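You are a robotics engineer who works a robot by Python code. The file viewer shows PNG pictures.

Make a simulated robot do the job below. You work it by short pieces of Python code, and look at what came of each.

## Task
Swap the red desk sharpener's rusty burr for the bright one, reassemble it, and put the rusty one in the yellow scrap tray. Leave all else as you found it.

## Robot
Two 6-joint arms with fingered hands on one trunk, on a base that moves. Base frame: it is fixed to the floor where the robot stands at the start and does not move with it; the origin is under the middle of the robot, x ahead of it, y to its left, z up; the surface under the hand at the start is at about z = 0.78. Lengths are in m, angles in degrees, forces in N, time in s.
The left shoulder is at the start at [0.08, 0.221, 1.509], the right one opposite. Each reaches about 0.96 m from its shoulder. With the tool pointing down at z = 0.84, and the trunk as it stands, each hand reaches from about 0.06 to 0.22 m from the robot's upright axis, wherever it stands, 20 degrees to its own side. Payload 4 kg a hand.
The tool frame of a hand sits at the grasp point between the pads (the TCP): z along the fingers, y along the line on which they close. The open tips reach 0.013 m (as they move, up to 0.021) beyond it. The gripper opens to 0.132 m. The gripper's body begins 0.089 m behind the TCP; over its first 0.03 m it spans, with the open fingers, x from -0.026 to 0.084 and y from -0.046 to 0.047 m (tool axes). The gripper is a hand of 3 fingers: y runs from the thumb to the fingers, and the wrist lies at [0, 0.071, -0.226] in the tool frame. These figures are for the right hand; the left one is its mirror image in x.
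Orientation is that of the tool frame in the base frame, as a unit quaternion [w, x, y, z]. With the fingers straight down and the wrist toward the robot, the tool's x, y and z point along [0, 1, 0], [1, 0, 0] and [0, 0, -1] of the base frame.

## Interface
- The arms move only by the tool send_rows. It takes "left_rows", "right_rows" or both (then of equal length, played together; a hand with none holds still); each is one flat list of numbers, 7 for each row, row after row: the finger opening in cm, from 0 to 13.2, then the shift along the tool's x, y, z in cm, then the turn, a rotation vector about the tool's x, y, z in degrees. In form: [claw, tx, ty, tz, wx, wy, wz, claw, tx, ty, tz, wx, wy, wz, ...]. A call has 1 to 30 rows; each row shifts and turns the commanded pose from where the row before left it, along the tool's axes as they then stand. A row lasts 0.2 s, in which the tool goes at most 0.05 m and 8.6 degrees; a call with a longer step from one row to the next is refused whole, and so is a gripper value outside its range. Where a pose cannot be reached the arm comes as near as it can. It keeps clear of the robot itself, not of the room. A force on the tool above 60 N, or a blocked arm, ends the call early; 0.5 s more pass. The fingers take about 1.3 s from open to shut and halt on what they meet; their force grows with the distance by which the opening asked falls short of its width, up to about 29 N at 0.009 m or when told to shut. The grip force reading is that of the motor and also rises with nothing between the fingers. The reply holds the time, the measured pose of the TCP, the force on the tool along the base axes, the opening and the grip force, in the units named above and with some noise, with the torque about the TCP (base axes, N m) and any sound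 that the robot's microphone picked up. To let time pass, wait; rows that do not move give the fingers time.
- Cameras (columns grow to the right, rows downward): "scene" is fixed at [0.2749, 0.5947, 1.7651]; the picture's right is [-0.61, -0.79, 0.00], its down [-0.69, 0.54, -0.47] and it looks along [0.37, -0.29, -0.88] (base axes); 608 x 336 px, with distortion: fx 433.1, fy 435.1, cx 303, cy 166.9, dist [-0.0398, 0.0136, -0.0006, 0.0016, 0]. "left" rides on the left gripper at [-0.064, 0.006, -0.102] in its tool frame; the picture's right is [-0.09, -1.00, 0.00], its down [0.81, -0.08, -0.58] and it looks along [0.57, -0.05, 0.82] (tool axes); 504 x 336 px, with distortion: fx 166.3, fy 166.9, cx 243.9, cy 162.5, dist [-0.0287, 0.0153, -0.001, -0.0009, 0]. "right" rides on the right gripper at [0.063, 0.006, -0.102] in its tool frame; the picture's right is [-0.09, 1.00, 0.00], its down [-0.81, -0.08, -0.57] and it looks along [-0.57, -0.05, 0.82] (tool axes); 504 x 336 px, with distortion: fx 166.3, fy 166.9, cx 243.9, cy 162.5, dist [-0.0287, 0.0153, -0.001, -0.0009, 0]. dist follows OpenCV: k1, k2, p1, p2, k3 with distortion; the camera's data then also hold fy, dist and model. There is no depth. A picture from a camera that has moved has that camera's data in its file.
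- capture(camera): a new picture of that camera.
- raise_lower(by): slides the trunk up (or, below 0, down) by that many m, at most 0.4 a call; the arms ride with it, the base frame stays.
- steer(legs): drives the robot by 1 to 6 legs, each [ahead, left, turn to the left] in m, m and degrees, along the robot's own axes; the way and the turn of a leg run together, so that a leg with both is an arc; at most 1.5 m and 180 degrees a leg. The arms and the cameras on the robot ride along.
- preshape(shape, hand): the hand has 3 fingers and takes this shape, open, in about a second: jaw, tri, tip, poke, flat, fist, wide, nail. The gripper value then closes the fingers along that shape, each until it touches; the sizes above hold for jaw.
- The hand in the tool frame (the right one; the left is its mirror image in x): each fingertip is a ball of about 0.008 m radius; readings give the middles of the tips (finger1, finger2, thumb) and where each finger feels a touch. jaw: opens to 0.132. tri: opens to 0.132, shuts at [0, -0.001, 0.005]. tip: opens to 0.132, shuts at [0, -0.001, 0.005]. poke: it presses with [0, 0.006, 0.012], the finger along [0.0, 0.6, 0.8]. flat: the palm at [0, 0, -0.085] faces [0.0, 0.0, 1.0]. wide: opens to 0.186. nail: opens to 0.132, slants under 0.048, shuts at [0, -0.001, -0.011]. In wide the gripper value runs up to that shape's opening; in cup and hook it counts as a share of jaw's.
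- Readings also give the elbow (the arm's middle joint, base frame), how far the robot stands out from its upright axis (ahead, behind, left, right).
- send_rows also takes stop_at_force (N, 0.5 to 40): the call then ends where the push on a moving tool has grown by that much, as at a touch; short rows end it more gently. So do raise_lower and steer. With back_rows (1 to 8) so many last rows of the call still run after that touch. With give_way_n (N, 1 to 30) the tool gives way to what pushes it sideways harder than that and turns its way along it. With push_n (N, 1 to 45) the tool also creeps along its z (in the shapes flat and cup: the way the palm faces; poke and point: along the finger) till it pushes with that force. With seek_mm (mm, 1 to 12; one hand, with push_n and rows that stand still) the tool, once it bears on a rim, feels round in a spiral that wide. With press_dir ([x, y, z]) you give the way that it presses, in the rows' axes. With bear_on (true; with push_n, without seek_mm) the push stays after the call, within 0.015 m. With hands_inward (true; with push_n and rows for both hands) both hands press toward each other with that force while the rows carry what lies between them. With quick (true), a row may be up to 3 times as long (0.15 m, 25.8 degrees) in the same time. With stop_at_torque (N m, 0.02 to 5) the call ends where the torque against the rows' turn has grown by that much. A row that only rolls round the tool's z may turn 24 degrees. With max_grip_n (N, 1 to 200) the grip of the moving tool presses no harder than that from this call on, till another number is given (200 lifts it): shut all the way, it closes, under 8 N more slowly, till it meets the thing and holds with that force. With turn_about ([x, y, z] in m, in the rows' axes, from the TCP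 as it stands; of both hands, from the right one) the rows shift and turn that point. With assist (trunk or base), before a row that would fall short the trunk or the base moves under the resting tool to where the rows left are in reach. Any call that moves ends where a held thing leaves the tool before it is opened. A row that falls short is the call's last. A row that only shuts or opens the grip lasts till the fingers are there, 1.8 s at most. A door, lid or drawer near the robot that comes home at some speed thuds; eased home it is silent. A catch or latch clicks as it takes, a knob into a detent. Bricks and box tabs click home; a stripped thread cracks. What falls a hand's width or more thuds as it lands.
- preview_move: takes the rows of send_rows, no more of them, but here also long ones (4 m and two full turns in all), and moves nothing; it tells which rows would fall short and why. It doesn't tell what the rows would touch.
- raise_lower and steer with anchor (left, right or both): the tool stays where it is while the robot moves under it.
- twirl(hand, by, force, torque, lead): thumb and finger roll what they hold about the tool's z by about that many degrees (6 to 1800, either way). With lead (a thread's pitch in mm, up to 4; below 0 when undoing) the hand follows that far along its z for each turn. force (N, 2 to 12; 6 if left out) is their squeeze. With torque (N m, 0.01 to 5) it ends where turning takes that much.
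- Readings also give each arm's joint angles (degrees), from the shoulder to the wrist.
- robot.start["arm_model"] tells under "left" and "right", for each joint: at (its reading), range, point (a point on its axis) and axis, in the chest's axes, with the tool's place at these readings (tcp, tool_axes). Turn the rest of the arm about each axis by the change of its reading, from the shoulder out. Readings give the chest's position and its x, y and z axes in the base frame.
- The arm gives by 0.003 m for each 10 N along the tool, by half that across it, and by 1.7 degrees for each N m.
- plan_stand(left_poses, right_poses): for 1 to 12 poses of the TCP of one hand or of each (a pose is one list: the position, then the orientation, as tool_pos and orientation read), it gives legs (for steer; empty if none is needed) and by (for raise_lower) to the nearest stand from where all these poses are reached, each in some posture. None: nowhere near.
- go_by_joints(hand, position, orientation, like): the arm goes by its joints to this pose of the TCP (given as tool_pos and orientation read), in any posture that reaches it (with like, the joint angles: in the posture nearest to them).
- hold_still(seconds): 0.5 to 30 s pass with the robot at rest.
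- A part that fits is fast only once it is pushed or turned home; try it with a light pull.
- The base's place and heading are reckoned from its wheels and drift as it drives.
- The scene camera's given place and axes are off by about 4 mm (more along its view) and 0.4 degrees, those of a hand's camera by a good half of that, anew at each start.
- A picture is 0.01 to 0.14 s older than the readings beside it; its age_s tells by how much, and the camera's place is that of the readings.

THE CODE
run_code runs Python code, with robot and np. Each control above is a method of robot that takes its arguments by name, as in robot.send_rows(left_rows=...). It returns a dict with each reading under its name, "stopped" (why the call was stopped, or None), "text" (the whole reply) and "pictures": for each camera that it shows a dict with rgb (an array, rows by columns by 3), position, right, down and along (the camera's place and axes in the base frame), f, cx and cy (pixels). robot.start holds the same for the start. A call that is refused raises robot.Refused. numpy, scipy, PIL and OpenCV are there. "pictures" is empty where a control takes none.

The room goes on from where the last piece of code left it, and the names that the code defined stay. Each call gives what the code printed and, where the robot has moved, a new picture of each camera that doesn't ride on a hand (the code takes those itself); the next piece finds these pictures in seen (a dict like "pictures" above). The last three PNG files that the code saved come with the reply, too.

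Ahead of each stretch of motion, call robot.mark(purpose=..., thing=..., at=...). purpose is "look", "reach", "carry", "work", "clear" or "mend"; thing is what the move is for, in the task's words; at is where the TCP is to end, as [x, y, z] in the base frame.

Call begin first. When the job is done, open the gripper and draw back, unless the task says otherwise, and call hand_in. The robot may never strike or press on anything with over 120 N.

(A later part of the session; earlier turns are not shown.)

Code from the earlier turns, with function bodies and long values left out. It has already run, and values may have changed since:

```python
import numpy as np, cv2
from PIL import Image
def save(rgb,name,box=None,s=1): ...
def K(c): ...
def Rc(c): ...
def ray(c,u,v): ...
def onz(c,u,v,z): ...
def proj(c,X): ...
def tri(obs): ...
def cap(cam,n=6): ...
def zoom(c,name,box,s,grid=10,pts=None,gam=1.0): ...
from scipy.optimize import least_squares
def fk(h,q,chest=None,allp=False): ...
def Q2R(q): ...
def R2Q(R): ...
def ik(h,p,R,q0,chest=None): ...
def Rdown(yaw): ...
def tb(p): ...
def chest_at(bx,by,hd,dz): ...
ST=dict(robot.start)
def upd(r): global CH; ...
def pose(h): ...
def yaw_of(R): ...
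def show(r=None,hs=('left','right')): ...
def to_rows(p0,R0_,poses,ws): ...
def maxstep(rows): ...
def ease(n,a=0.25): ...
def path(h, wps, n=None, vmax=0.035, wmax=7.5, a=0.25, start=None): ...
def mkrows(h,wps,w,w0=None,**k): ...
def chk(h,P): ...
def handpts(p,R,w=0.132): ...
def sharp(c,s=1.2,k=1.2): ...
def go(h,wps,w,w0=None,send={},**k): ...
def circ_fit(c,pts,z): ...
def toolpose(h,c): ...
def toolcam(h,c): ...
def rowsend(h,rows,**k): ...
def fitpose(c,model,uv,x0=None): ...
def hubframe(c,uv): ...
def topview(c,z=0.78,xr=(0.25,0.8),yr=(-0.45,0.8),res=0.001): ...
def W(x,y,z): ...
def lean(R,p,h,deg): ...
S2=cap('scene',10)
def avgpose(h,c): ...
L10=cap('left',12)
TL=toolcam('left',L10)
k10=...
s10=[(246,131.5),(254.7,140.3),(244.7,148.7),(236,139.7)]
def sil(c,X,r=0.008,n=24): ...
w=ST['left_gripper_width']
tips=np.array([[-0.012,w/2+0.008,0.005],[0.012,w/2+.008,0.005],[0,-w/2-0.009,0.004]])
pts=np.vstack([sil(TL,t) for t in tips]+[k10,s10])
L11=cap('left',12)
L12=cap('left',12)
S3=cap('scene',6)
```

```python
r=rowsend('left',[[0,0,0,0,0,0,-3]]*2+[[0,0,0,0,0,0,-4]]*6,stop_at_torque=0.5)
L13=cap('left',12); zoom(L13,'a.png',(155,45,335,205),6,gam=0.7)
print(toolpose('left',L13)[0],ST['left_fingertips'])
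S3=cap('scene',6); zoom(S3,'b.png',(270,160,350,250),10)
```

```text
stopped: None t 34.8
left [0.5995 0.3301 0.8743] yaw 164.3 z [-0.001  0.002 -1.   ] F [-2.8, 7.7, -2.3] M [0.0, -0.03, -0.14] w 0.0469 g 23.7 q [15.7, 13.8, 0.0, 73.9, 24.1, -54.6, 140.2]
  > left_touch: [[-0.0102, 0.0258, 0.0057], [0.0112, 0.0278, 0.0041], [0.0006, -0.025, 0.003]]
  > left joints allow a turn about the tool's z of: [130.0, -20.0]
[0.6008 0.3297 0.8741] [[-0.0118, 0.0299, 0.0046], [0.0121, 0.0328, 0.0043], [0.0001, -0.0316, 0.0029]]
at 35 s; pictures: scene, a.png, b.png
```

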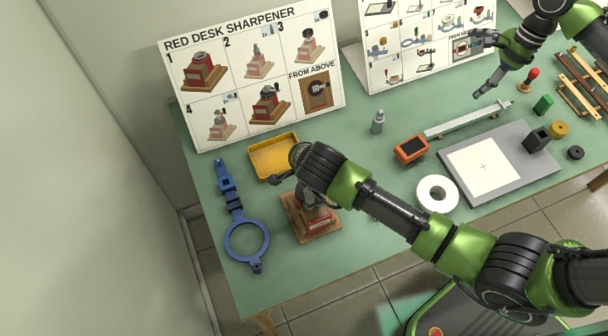

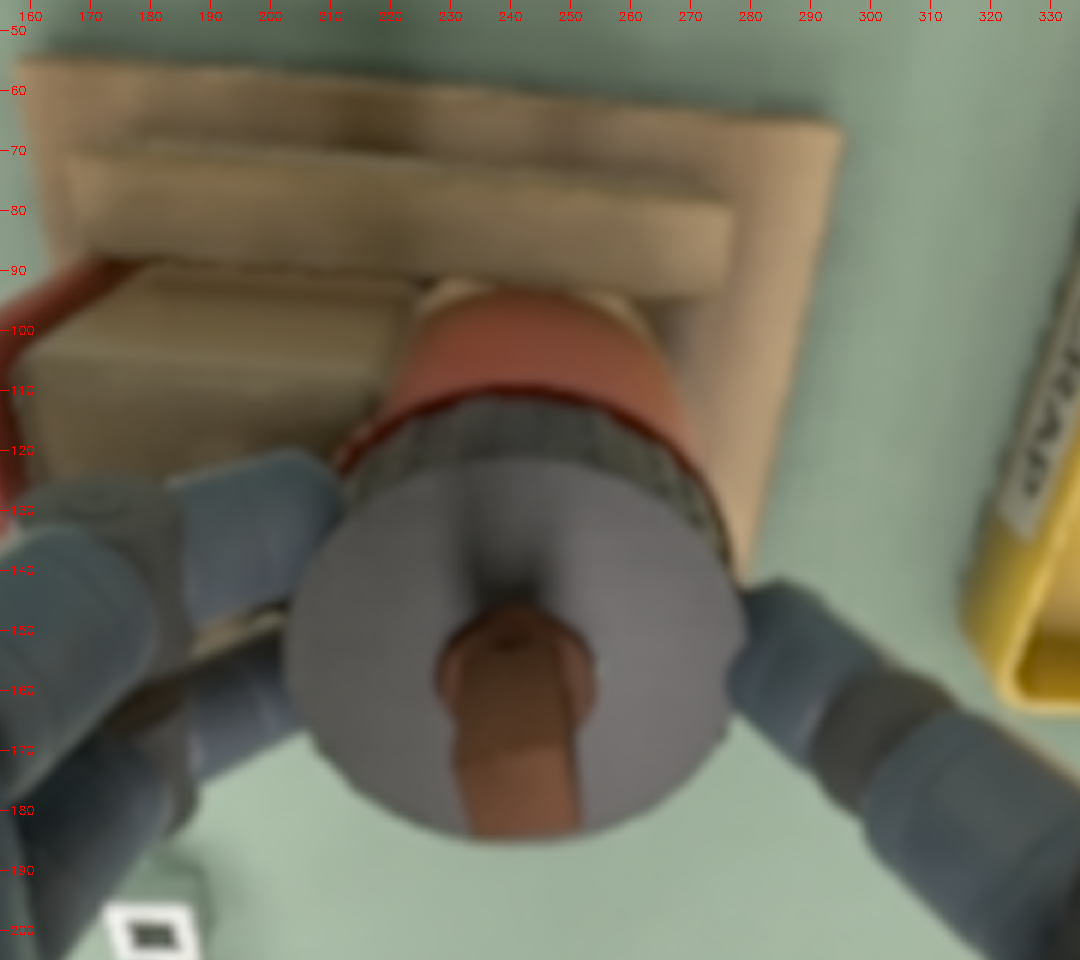

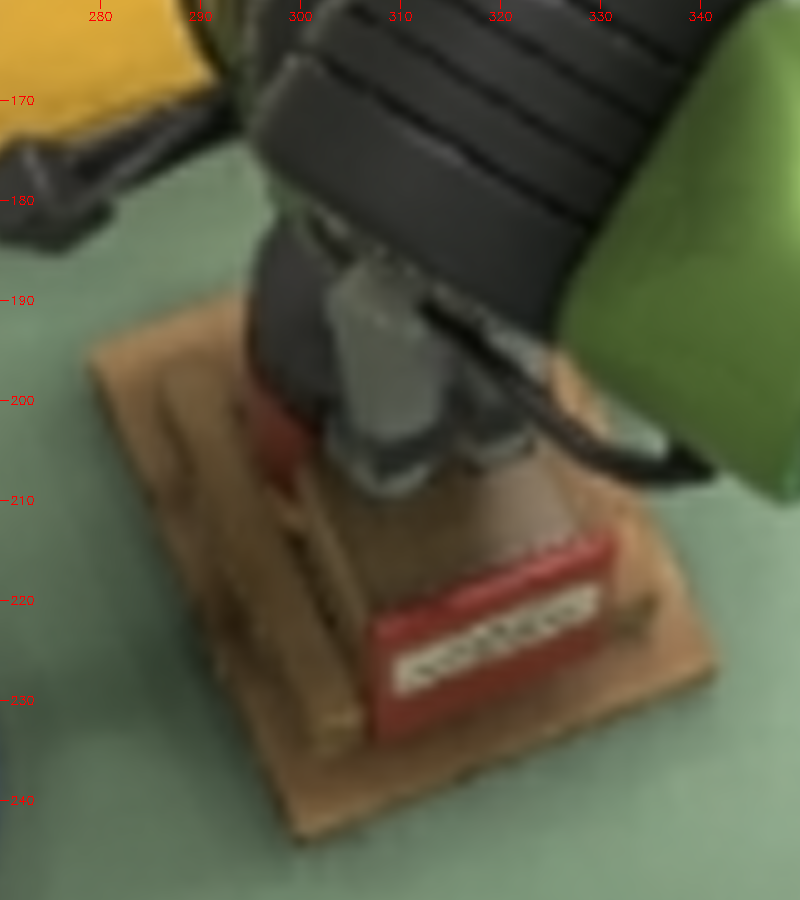

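```python
r=rowsend('left',[[0,-0.04,0.01,-0.04,0,0,-4.5]]*4+[[0,0,0,0,0,0,0]]*2,stop_at_torque=0.5)
L14=cap('left',12)
print(toolpose('left',L14)[0],ST['left_fingertips'])
ims=[zoom(sharp(c),None,(200,95,285,140),12,gam=0.6) for c in (L12,L13,L14)]
Image.fromarray(np.vstack(ims)).save('a.png')
```

```text
stopped: None t 36.1
left [0.599  0.332  0.8744] yaw -177.4 z [-0.003 -0.    -1.   ] F [-1.6, 5.0, -3.2] M [0.03, -0.04, -0.07] w 0.0469 g 24.0 q [13.4, 12.3, 0.0, 75.9, 9.2, -49.1, 165.7]
  > left_mean force: [-2.06, 5.03, -3.5]
  > left_touch: [[-0.0098, 0.0252, 0.0055], [0.01, 0.0281, 0.0042], [0.0011, -0.0249, 0.003]]
  > right_mean force: [-0.01, -0.36, 0.55]
  > left joints allow a turn about the tool's z of: [150.0, 0.0]
[0.5996 0.3305 0.8742] [[-0.0118, 0.0299, 0.0046], [0.0121, 0.0328, 0.0043], [0.0001, -0.0316, 0.0029]]
at 36 s; pictures: scene, a.png
```

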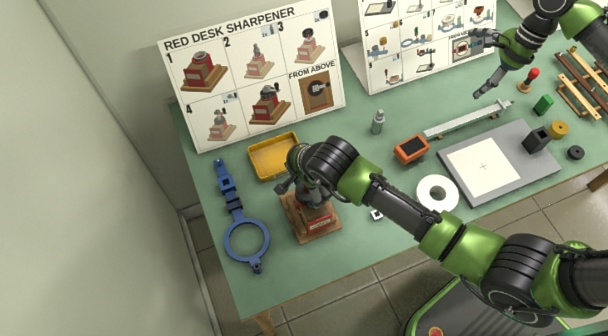

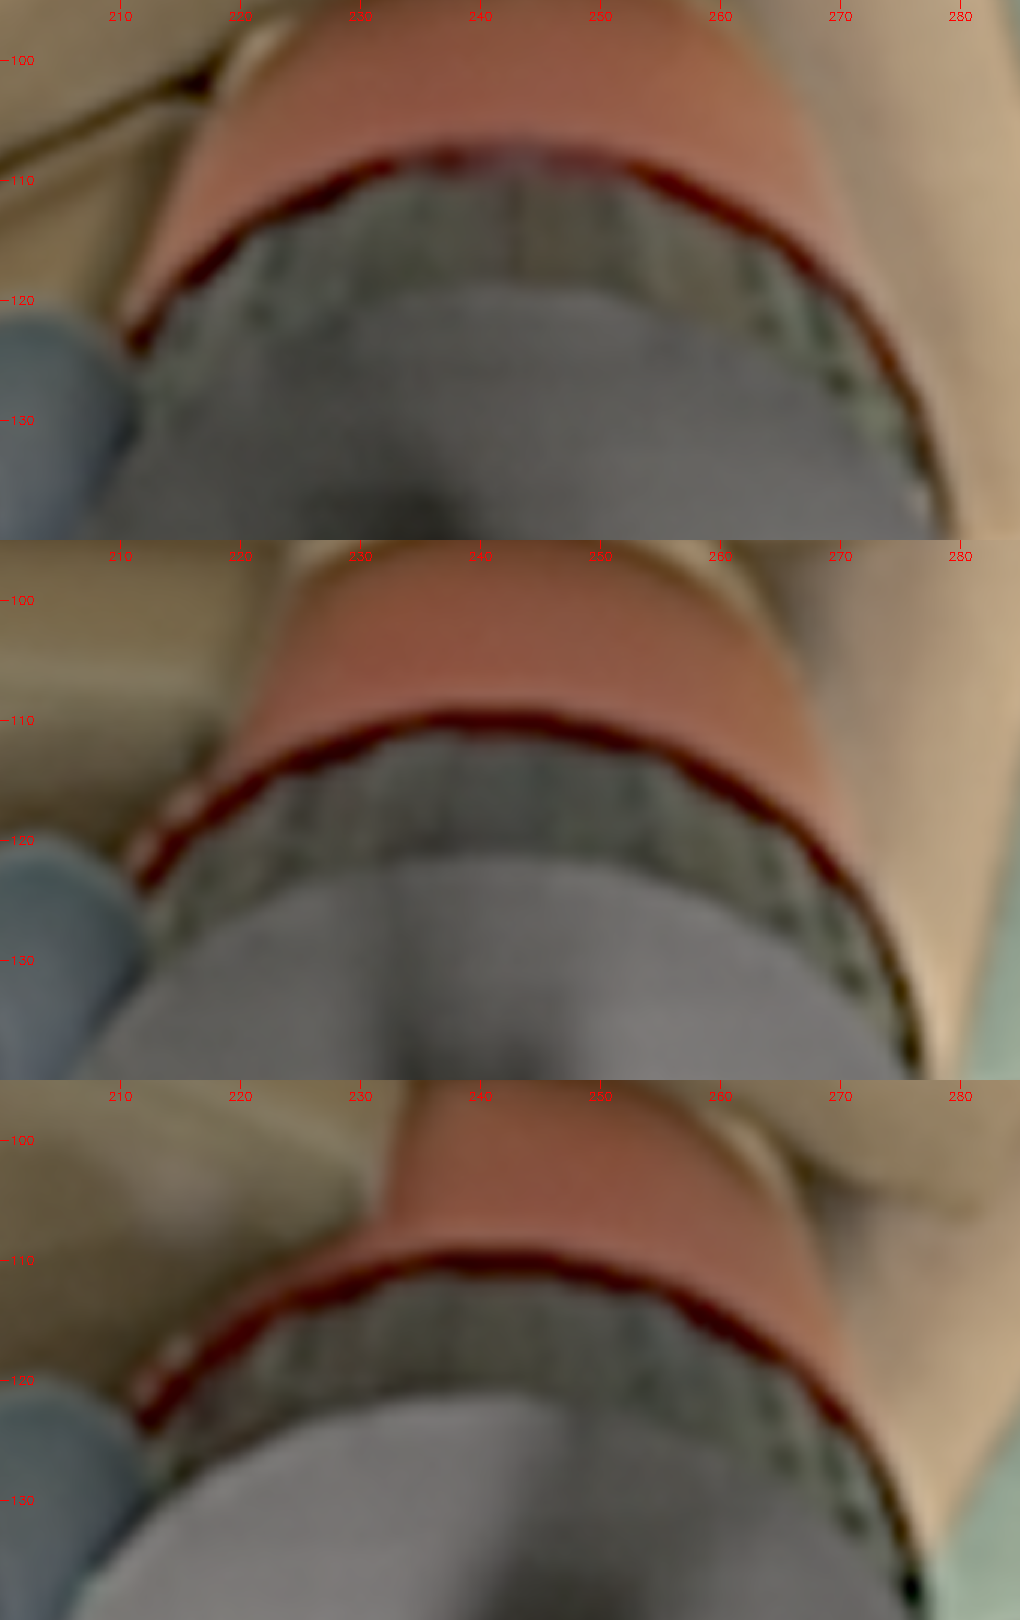

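```python
rows=[[6.6,0,0,0,0,0,0],[6.6,0,0,0.1,0,0,6]]+[[6.6,0,0,0,0,0,d] for d in (16,23,23,23,23,16,6)]
print(robot.preview_move(left_rows=[float(x) for r_ in rows for x in r_])['text'])
r=rowsend('left',rows)
L15=cap('left',10); zoom(L15,'a.png',(155,65,335,225),6,gam=0.7)
print(toolpose('left',L15)[0],ST['left_fingertips'])
```

```text
every row is in reach
left fingertips at the last pose, as now bent (base frame): [[0.628, 0.343, 0.872], [0.613, 0.361, 0.872], [0.578, 0.307, 0.873]]
stopped: None t 40.2
left [0.6002 0.3305 0.8773] yaw 46.7 z [ 0.004 -0.001 -1.   ] F [0.4, -0.1, 0.7] M [0.02, 0.02, -0.01] w 0.066 g 0.0 q [15.8, 41.2, 0.0, 29.8, 20.2, -105.6, 30.2]
  > left joints allow a turn about the tool's z of: [20.0, -140.0]
[0.5995 0.3296 0.8763] [[-0.0117, 0.0411, 0.0049], [0.0117, 0.0418, 0.0041], [0.0001, -0.0414, 0.0044]]
at 40 s; pictures: scene, a.png
```

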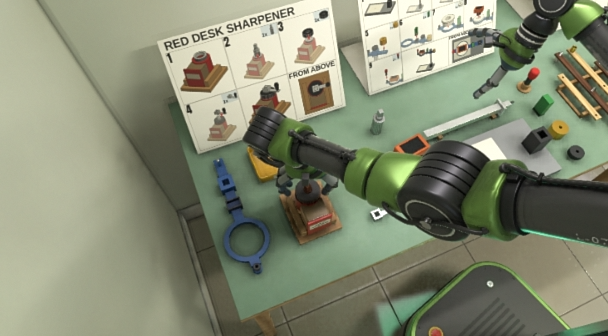

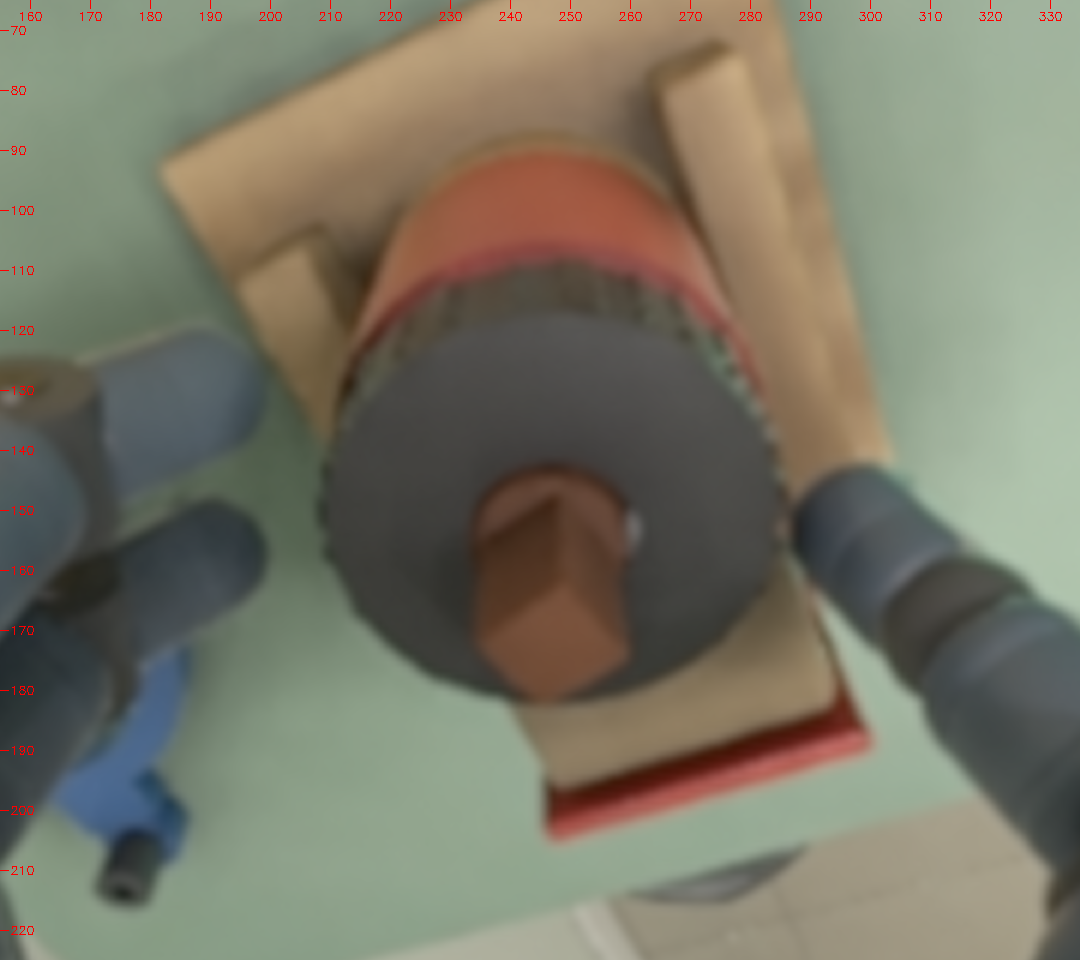

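```python
def fit_cap(pts,r=0.0269):
    s=least_squares(lambda z:circ_fit_raw(pts,z[0])[1]-r,[0.0]); c,rr=circ_fit_raw(pts,s.x[0]); return np.r_[c,s.x[0]]
def circ_fit_raw(pts,z):
    X=np.array([onz(TL,u,v,z)[:2] for u,v in pts]); A=np.c_[2*X,np.ones(len(X))]
    s=np.linalg.lstsq(A,(X**2).sum(1),rcond=None)[0]; return s[:2],np.sqrt(s[2]+s[0]**2+s[1]**2)
k15=[(247,117),(228,121),(214.5,133),(208.8,149),(213,165),(227,177.5),(246,182),(266,178),(280,166),(285,151),(280,134),(266,121)]
k12=[(242,118.7),(225,122),(210,134),(203.3,151),(208,168),(222,179.5),(241,184.5),(262,180),(275,169),(280.7,151),(275,134),(260,121.7)]
k13=[(240,121.3),(223,125),(208,138),(202.3,154),(207,169),(221,181),(241,185.5),(262,181),(274,170),(279,152),(273,136),(258,124)]
for k in (k10,k12,k13,k15): print(fit_cap(k),circ_fit(TL,k,-0.003))
zoom(L15,'a.png',(195,100,300,195),9,gam=0.6,pts=k15)
```

```text
[-0.0012 -0.0007  0.0421] (array([-0.0209,  0.0014]), np.float64(0.0185), np.float64(0.0003))
[-0.0011  0.0015 -0.0042] (array([-0.0003,  0.0014]), np.float64(0.0272), np.float64(0.0005))
[ 0.0008  0.0022 -0.0037] (array([0.0013, 0.0021]), np.float64(0.0271), np.float64(0.0005))
[-0.0015 -0.0018 -0.0016] (array([-0.0024, -0.0017]), np.float64(0.0265), np.float64(0.0003))
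at 40 s; pictures: a.png
```

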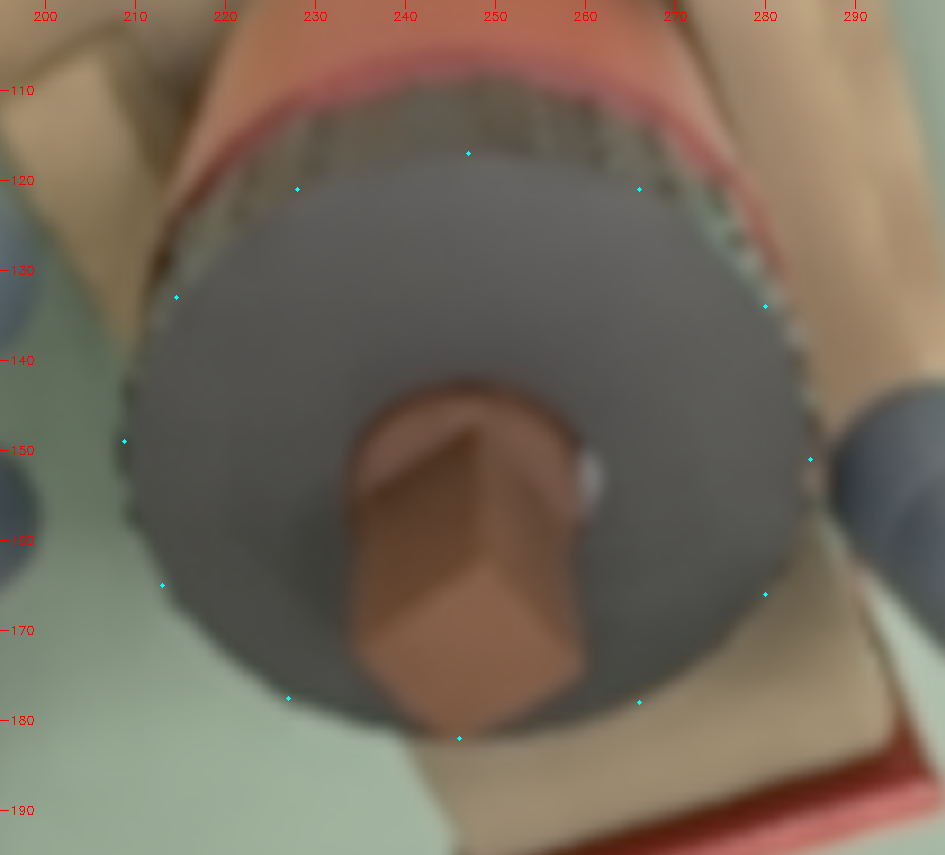

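```python
r=rowsend('left',[[6.4,-0.08,-0.26,0.22,0,0,0],[0,0,0,0,0,0,0]],max_grip_n=20)
rows=[[0,0,0,-0.15,0,0,-5],[0,0,0,0,0,0,-10]]+[[0,0,0,0,0,0,-15]]*3+[[0,0,0,-0.1,0,0,-8]]+[[0,0,0,0,0,0,-15]]*3+[[0,0,0,0,0,0,-12],[0,0,0,-0.1,0,0,-7],[0,0,0,0,0,0,-3],[0,0,0,0,0,0,0],[0,0,0,0,0,0,0]]
print(sum(x[6] for x in rows))
r=rowsend('left',rows,stop_at_torque=0.5)
L16=cap('left',10); zoom(L16,'a.png',(195,85,300,195),9,gam=0.6)
print(toolpose('left',L16)[0],ST['left_fingertips'])
```

```text
stopped: None t 41.9
left [0.5977 0.3257 0.8727] yaw 46.8 z [ 0.004  0.    -1.   ] F [-1.5, -1.0, 1.3] M [0.03, -0.03, -0.05] w 0.0471 g 20.2 q [15.5, 40.8, 0.0, 29.9, 20.2, -105.2, 30.4]
  > left_touch: [[-0.0081, 0.0254, 0.0055], [0.0094, 0.0271, 0.0057], [-0.0004, -0.0263, 0.0047]]
  > left joints allow a turn about the tool's z of: [20.0, -140.0]
-135
stopped: None t 44.8
left [0.5977 0.3292 0.8755] yaw -178.2 z [-0.003 -0.    -1.   ] F [1.4, 5.5, -0.7] M [0.03, -0.03, -0.04] w 0.0468 g 20.6 q [13.3, 12.1, 0.0, 76.4, 9.8, -49.5, 164.7]
  > left_mean force: [1.87, 5.3, -0.8]
  > left_touch: [[-0.0091, 0.0265, 0.0055], [0.0091, 0.0268, 0.0049], [0.0, -0.0261, 0.0028]]
  > right_mean force: [0.25, 0.41, -0.13]
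  > left joints allow a turn about the tool's z of: [340.0, 0.0]
[0.5986 0.3292 0.8748] [[-0.0122, 0.0307, 0.0052], [0.0117, 0.0318, 0.0047], [-0.0003, -0.0326, 0.0036]]
at 45 s; pictures: scene, a.png
```

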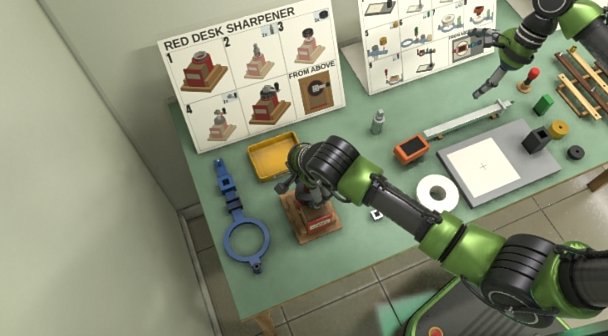

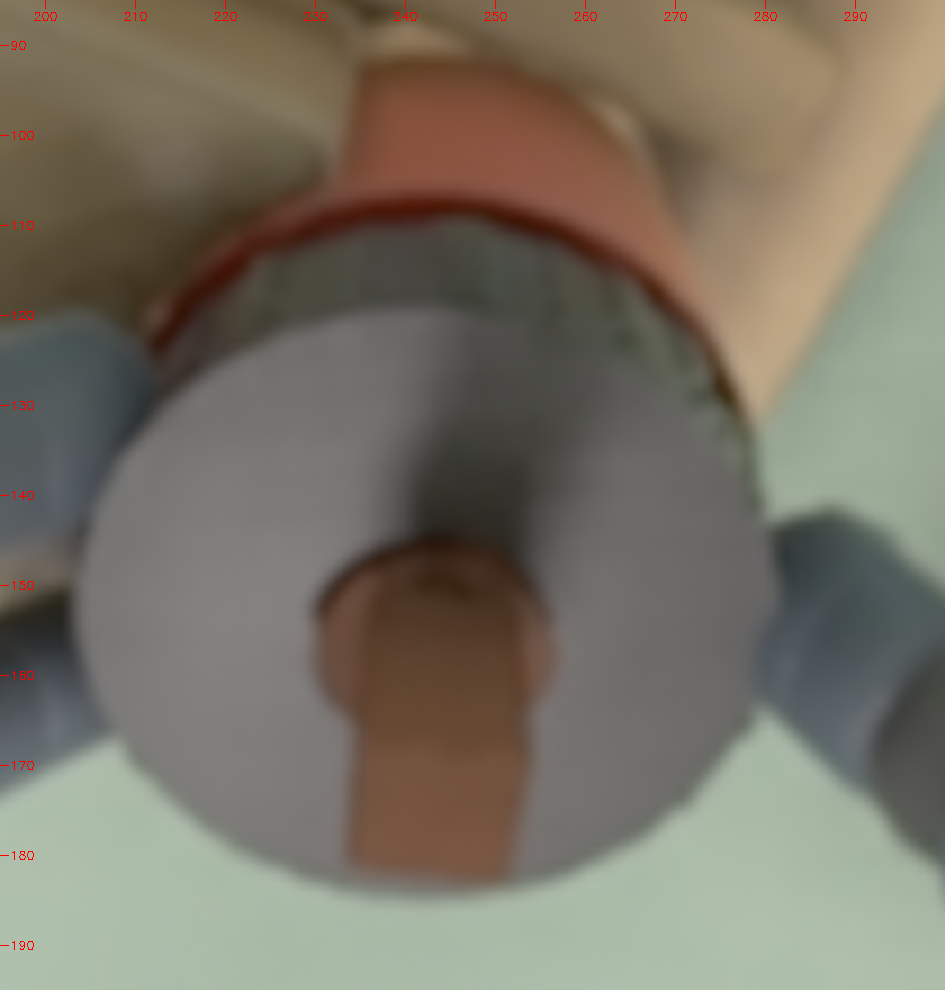

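```python
r=rowsend('left',[[0,0,0,-0.15,0,0,0]]*4,stop_at_force=6)
L17=cap('left',10); zoom(L17,'a.png',(195,85,300,195),9,gam=0.6)
print(toolpose('left',L17)[0],ST['left_fingertips'])
```

```text
stopped: stopped in row 4 (left hand): the force on the tool changed by as much as was asked; the commanded pose now lies on the row's line, as far along as the tool got t 46.1
left [0.5976 0.3293 0.8755] yaw -178.2 z [-0.003 -0.    -1.   ] F [1.3, 3.3, 0.5] M [0.04, 0.05, -0.02] w 0.0465 g 20.4 q [13.4, 12.1, 0.0, 76.3, 9.8, -49.4, 164.6]
  > left_touch: [[-0.0096, 0.0266, 0.0049], [0.0087, 0.0274, 0.0051], [0.0006, -0.0256, 0.0035]]
  > left joints allow a turn about the tool's z of: [340.0, 0.0]
  > stopped in row 4 (left hand): the force on the tool changed by as much as was asked; the commanded pose now lies on the row's line, as far along as the tool got
[0.5985 0.3292 0.8748] [[-0.0122, 0.0307, 0.0052], [0.012, 0.0309, 0.0047], [-0.0003, -0.0326, 0.0036]]
at 46 s; pictures: scene, a.png
```

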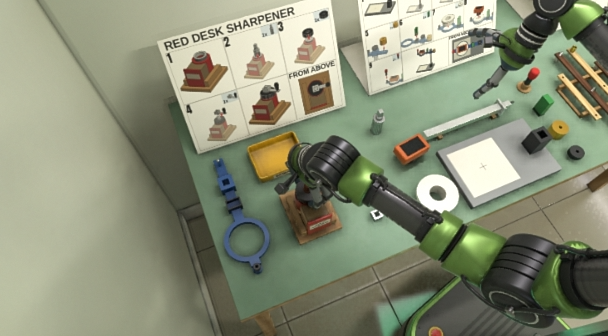

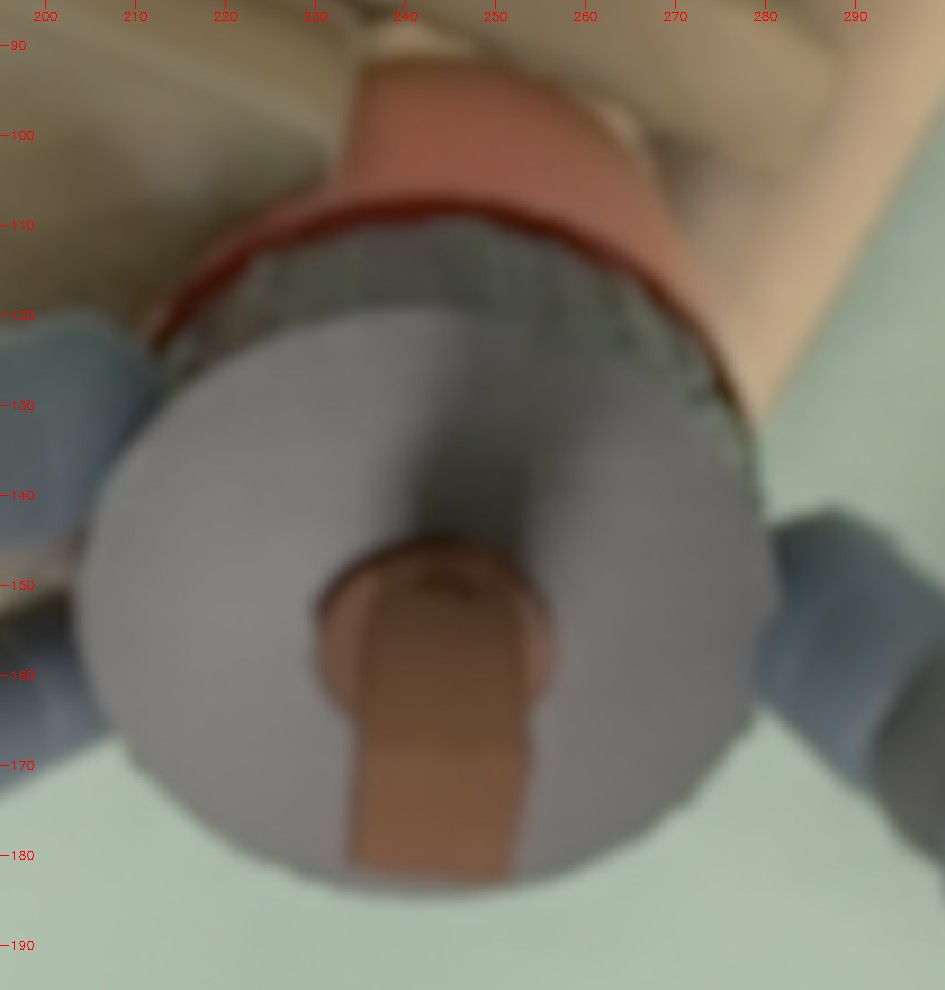

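```python
def unscrew(drop):
    rows=[[6.5,0,0,0,0,0,0],[6.5,0,0,drop,0,0,6]]+[[6.5,0,0,0,0,0,d] for d in (16,23,23,23,23,15,6)]+[[0,0,0,0,0,0,0]]
    r=rowsend('left',rows,max_grip_n=20)
    if r['stopped']: return r
    rows=[[0,0,0,-0.2,0,0,-5],[0,0,0,0,0,0,-10]]+[[0,0,0,0,0,0,-15]]*3+[[0,0,0,-0.15,0,0,-8]]+[[0,0,0,0,0,0,-15]]*3+[[0,0,0,0,0,0,-12],[0,0,0,-0.1,0,0,-7],[0,0,0,-0.1,0,0,-3],[0,0,0,0,0,0,0],[0,0,0,0,0,0,0]]
    return rowsend('left',rows,stop_at_torque=0.5)
r=unscrew(0.05)
L18=cap('left',10); zoom(L18,'a.png',(195,85,300,195),9,gam=0.6)
print(toolpose('left',L18)[0],ST['left_fingertips'])
```

```text
stopped: None t 50.6
left [0.5989 0.3258 0.8754] yaw 46.9 z [ 0.002 -0.001 -1.   ] F [-0.2, -1.4, 0.0] M [0.06, -0.02, 0.08] w 0.047 g 20.0 q [15.6, 40.4, 0.0, 31.1, 20.4, -105.8, 30.9]
  > left_touch: [[-0.0103, 0.0254, 0.0051], [0.0098, 0.0268, 0.0054], [0.0013, -0.027, 0.0026]]
  > left joints allow a turn about the tool's z of: [20.0, -140.0]
stopped: None t 53.6
left [0.5978 0.3289 0.8773] yaw -178.2 z [-0.006 -0.003 -1.   ] F [1.4, 5.3, -9.3] M [0.05, 0.01, -0.06] w 0.0467 g 20.1 q [13.4, 12.0, 0.0, 77.0, 9.9, -50.1, 164.6]
  > left_mean force: [1.54, 4.77, -8.72]
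  > left_touch: [[-0.0092, 0.0249, 0.0048], [0.0115, 0.0264, 0.0048], [0.0011, -0.0267, 0.0033]]
  > right_mean force: [0.02, -0.03, 0.41]
  > left joints allow a turn about the tool's z of: [340.0, 0.0]
[0.5994 0.3293 0.8778] [[-0.0122, 0.0307, 0.0052], [0.0126, 0.0317, 0.0061], [-0.0001, -0.0325, 0.003]]
at 54 s; pictures: scene, a.png
```

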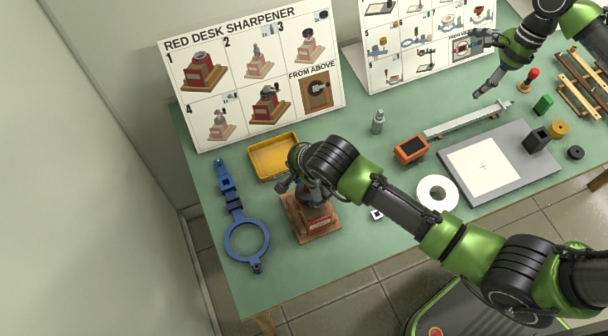

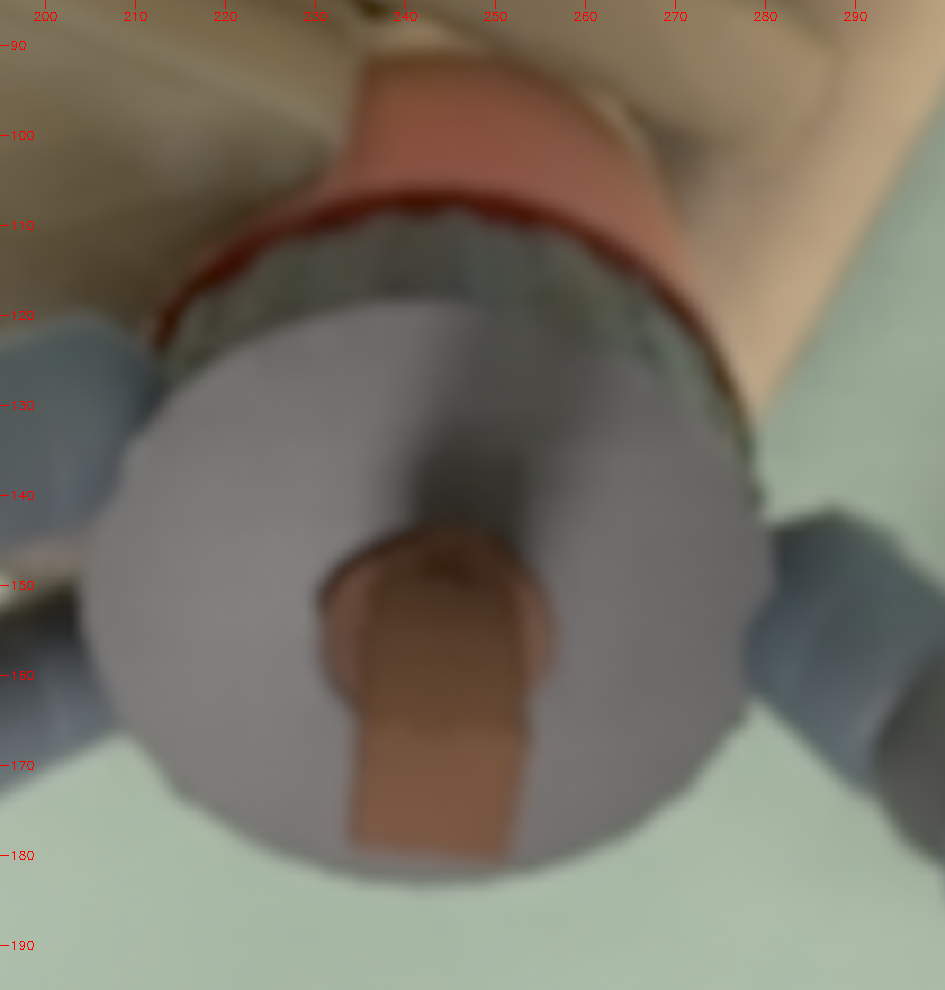

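```python
from scipy.ndimage import gaussian_filter1d, map_coordinates
def edges(c,u0,u1,v0,v1,thr=2.0):
    a=c['rgb'][v0:v1,u0:u1].mean(1); vs=np.arange(0,len(a)-1,0.1)
    from scipy.interpolate import CubicSpline
    g=np.linalg.norm(CubicSpline(np.arange(len(a)),a)(vs,1),axis=1)
    return [(round(v0+vs[i],1),int(g[i])) for i in range(1,len(g)-1) if g[i]>g[i-1] and g[i]>=g[i+1] and g[i]>thr]
for n,c in [('L14',L14),('L16',L16),('L17',L17),('L18',L18)]:
    print(n,[(float(a_),b_) for a_,b_ in edges(c,238,243,86,192,6)])
ims=[zoom(sharp(c),None,(215,85,270,192),7,gam=0.6) for c in (L14,L16,L18)]
Image.fromarray(np.hstack(ims)).save('a.png')
```

```text
L14 [(86.9, 11), (89.4, 28), (92.6, 35), (94.9, 10), (108.8, 38), (111.5, 15), (121.5, 27), (135.4, 6), (146.3, 9), (148.7, 6), (153.5, 8), (170.8, 8), (185.6, 56)]
L16 [(87.5, 34), (90.9, 32), (94.0, 9), (106.6, 30), (110.1, 14), (119.4, 26), (145.0, 16), (147.2, 8), (168.0, 6), (182.6, 20), (184.8, 49)]
L17 [(87.4, 35), (90.9, 34), (94.4, 10), (106.6, 30), (110.1, 14), (119.4, 26), (144.7, 16), (147.2, 8), (168.2, 6), (182.7, 20), (184.8, 50)]
L18 [(87.2, 29), (90.5, 29), (93.6, 9), (105.9, 30), (109.1, 13), (118.5, 29), (135.5, 6), (143.8, 16), (179.7, 18), (183.4, 54)]
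at 54 s; pictures: a.png
```

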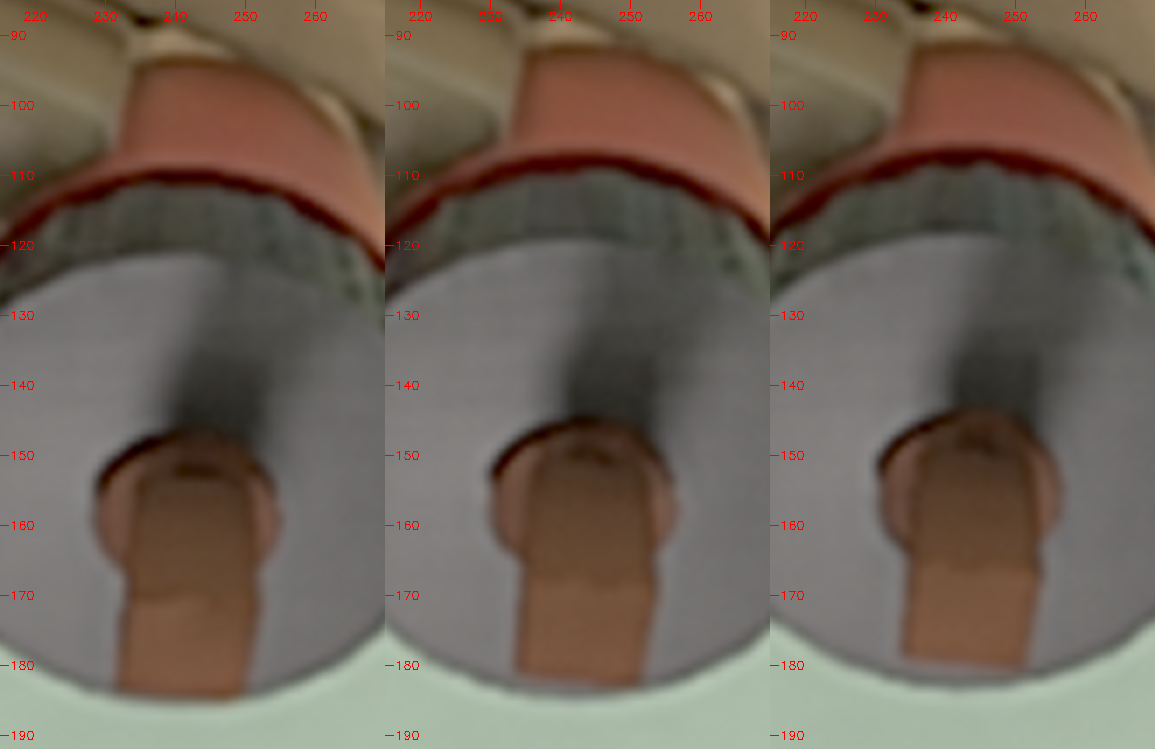

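```python
S15=seen['scene']
rows=[[6.5,0,0,0.3,0,0,0],[6.5,0,0,0.15,0,0,6]]+[[6.5,0,0,0,0,0,d] for d in (16,23,23,23,23,15,6)]
r=rowsend('left',rows)
L19=cap('left',12); S19=cap('scene',8)
print(toolpose('left',L19)[0],toolpose('left',L15)[0])
for n,c in [('L15',L15),('L19',L19)]:
    print(n,[(float(a_),b_) for a_,b_ in edges(c,243,248,82,192,5)])
ims=[zoom(sharp(c),None,(200,80,295,192),7,gam=0.6) for c in (L15,L19)]
Image.fromarray(np.hstack(ims)).save('a.png')
ims=[zoom(c,None,(285,172,330,215),14,gam=0.6) for c in (S2,S19)]
Image.fromarray(np.hstack(ims)).save('b.png')
```

```text
stopped: None t 56.7
left [0.596  0.3277 0.8764] yaw 47.1 z [ 0.002 -0.001 -1.   ] F [-1.2, -0.5, 0.4] M [0.01, -0.04, 0.0] w 0.0646 g 0.1 q [15.7, 39.6, 0.0, 32.8, 20.5, -106.7, 31.1]
  > left joints allow a turn about the tool's z of: [210.0, -140.0]
[0.5963 0.3265 0.8765] [0.5995 0.3296 0.8763]
L15 [(86.5, 16), (88.6, 9), (90.4, 12), (105.3, 13), (108.7, 18), (117.4, 7), (142.2, 12), (144.5, 19), (148.0, 13), (165.1, 11), (180.3, 7), (182.6, 28), (189.6, 11)]
L19 [(85.7, 13), (87.8, 8), (89.6, 11), (91.7, 5), (104.3, 12), (107.7, 18), (117.0, 10), (142.1, 10), (143.8, 16), (146.8, 7), (162.2, 8), (179.4, 14), (183.2, 34), (187.6, 5)]
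at 57 s; pictures: scene, a.png, b.png
```

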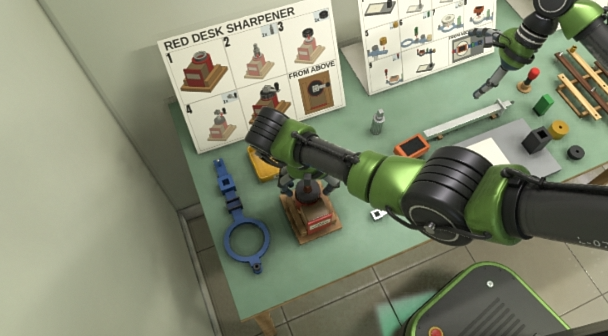

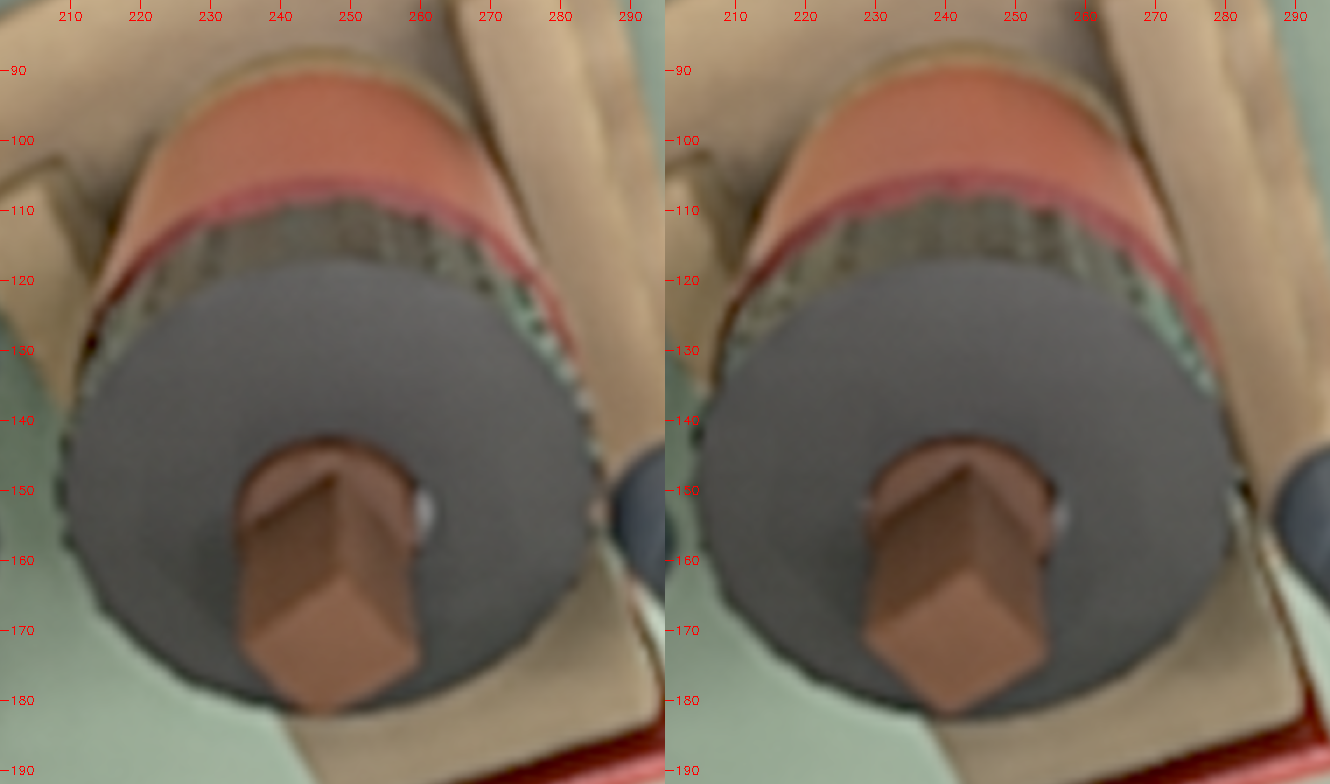

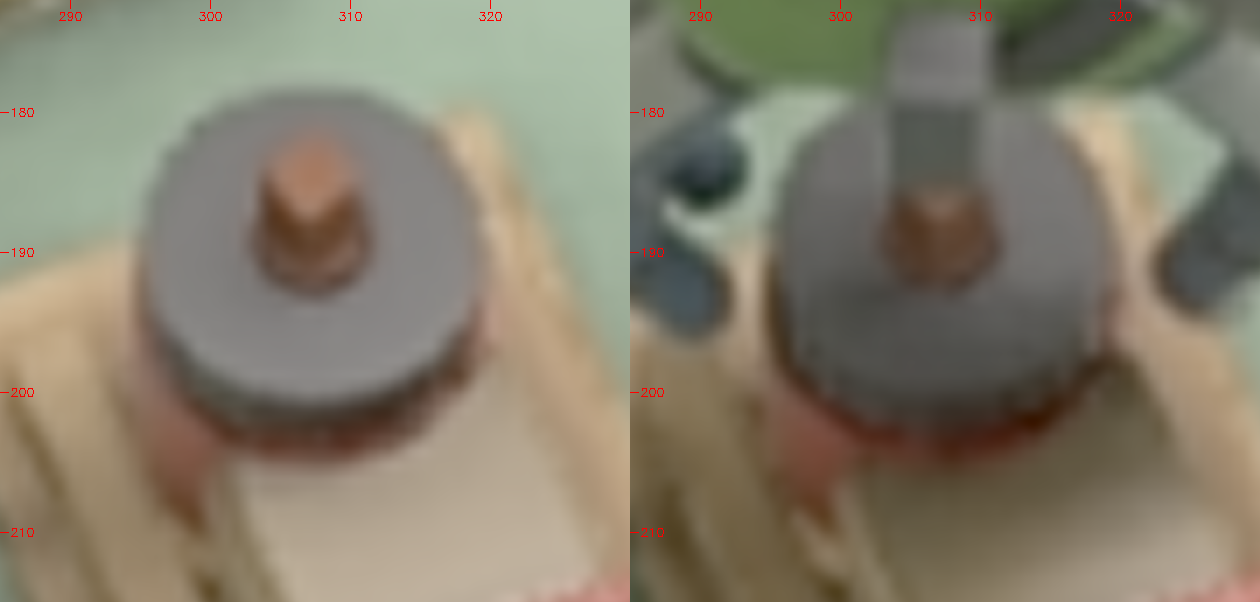

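```python
def turn_out():
    rows=[[0,0,0,-0.2,0,0,-5],[0,0,0,0,0,0,-10]]+[[0,0,0,0,0,0,-15]]*3+[[0,0,0,-0.1,0,0,-8]]+[[0,0,0,0,0,0,-15]]*3+[[0,0,0,0,0,0,-12],[0,0,0,-0.1,0,0,-7],[0,0,0,-0.05,0,0,-3],[0,0,0,0,0,0,0],[0,0,0,0,0,0,0]]
    return rowsend('left',rows,stop_at_torque=0.5)
r=rowsend('left',[[0,0,0,0,0,0,0]],max_grip_n=20)
r=turn_out()
L20=cap('left',10); zoom(L20,'a.png',(195,85,300,195),9,gam=0.6)
print(toolpose('left',L20)[0],[(float(a_),b_) for a_,b_ in edges(L20,238,243,86,192,6)])
```

```text
stopped: None t 58.2
left [0.5958 0.3275 0.876 ] yaw 47.1 z [ 0.003  0.001 -1.   ] F [0.0, -1.8, -0.5] M [0.0, -0.01, -0.04] w 0.0475 g 20.0 q [15.7, 39.5, 0.0, 33.0, 20.4, -106.7, 31.1]
  > left_mean force: [-0.03, -0.13, 0.22]
  > left_touch: [[-0.0087, 0.0269, 0.0056], [0.0093, 0.0263, 0.0048], [-0.0006, -0.026, 0.0036]]
  > right_mean force: [0.19, -0.1, -0.08]
  > left joints allow a turn about the tool's z of: [210.0, -140.0]
stopped: None t 61.4
left [0.597  0.327  0.8772] yaw -178.2 z [ 0.001  0.001 -1.   ] F [1.9, 2.7, -7.2] M [0.02, -0.01, 0.0] w 0.0467 g 19.7 q [13.1, 11.8, 0.0, 77.4, 9.3, -49.8, 165.3]
  > left_mean force: [1.3, 3.21, -6.88]
  > left_touch: [[-0.0101, 0.0274, 0.0052], [0.0086, 0.0252, 0.0052], [-0.0006, -0.0259, 0.0036]]
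  > right_mean force: [-0.17, -0.24, 0.08]
  > left joints allow a turn about the tool's z of: [340.0, 0.0]
[0.5989 0.327  0.8782] [(88.5, 30), (90.9, 9), (102.8, 36), (106.2, 14), (115.6, 20), (141.0, 13), (161.7, 8), (176.5, 22), (179.2, 6), (181.6, 54)]
at 61 s; pictures: scene, a.png
```

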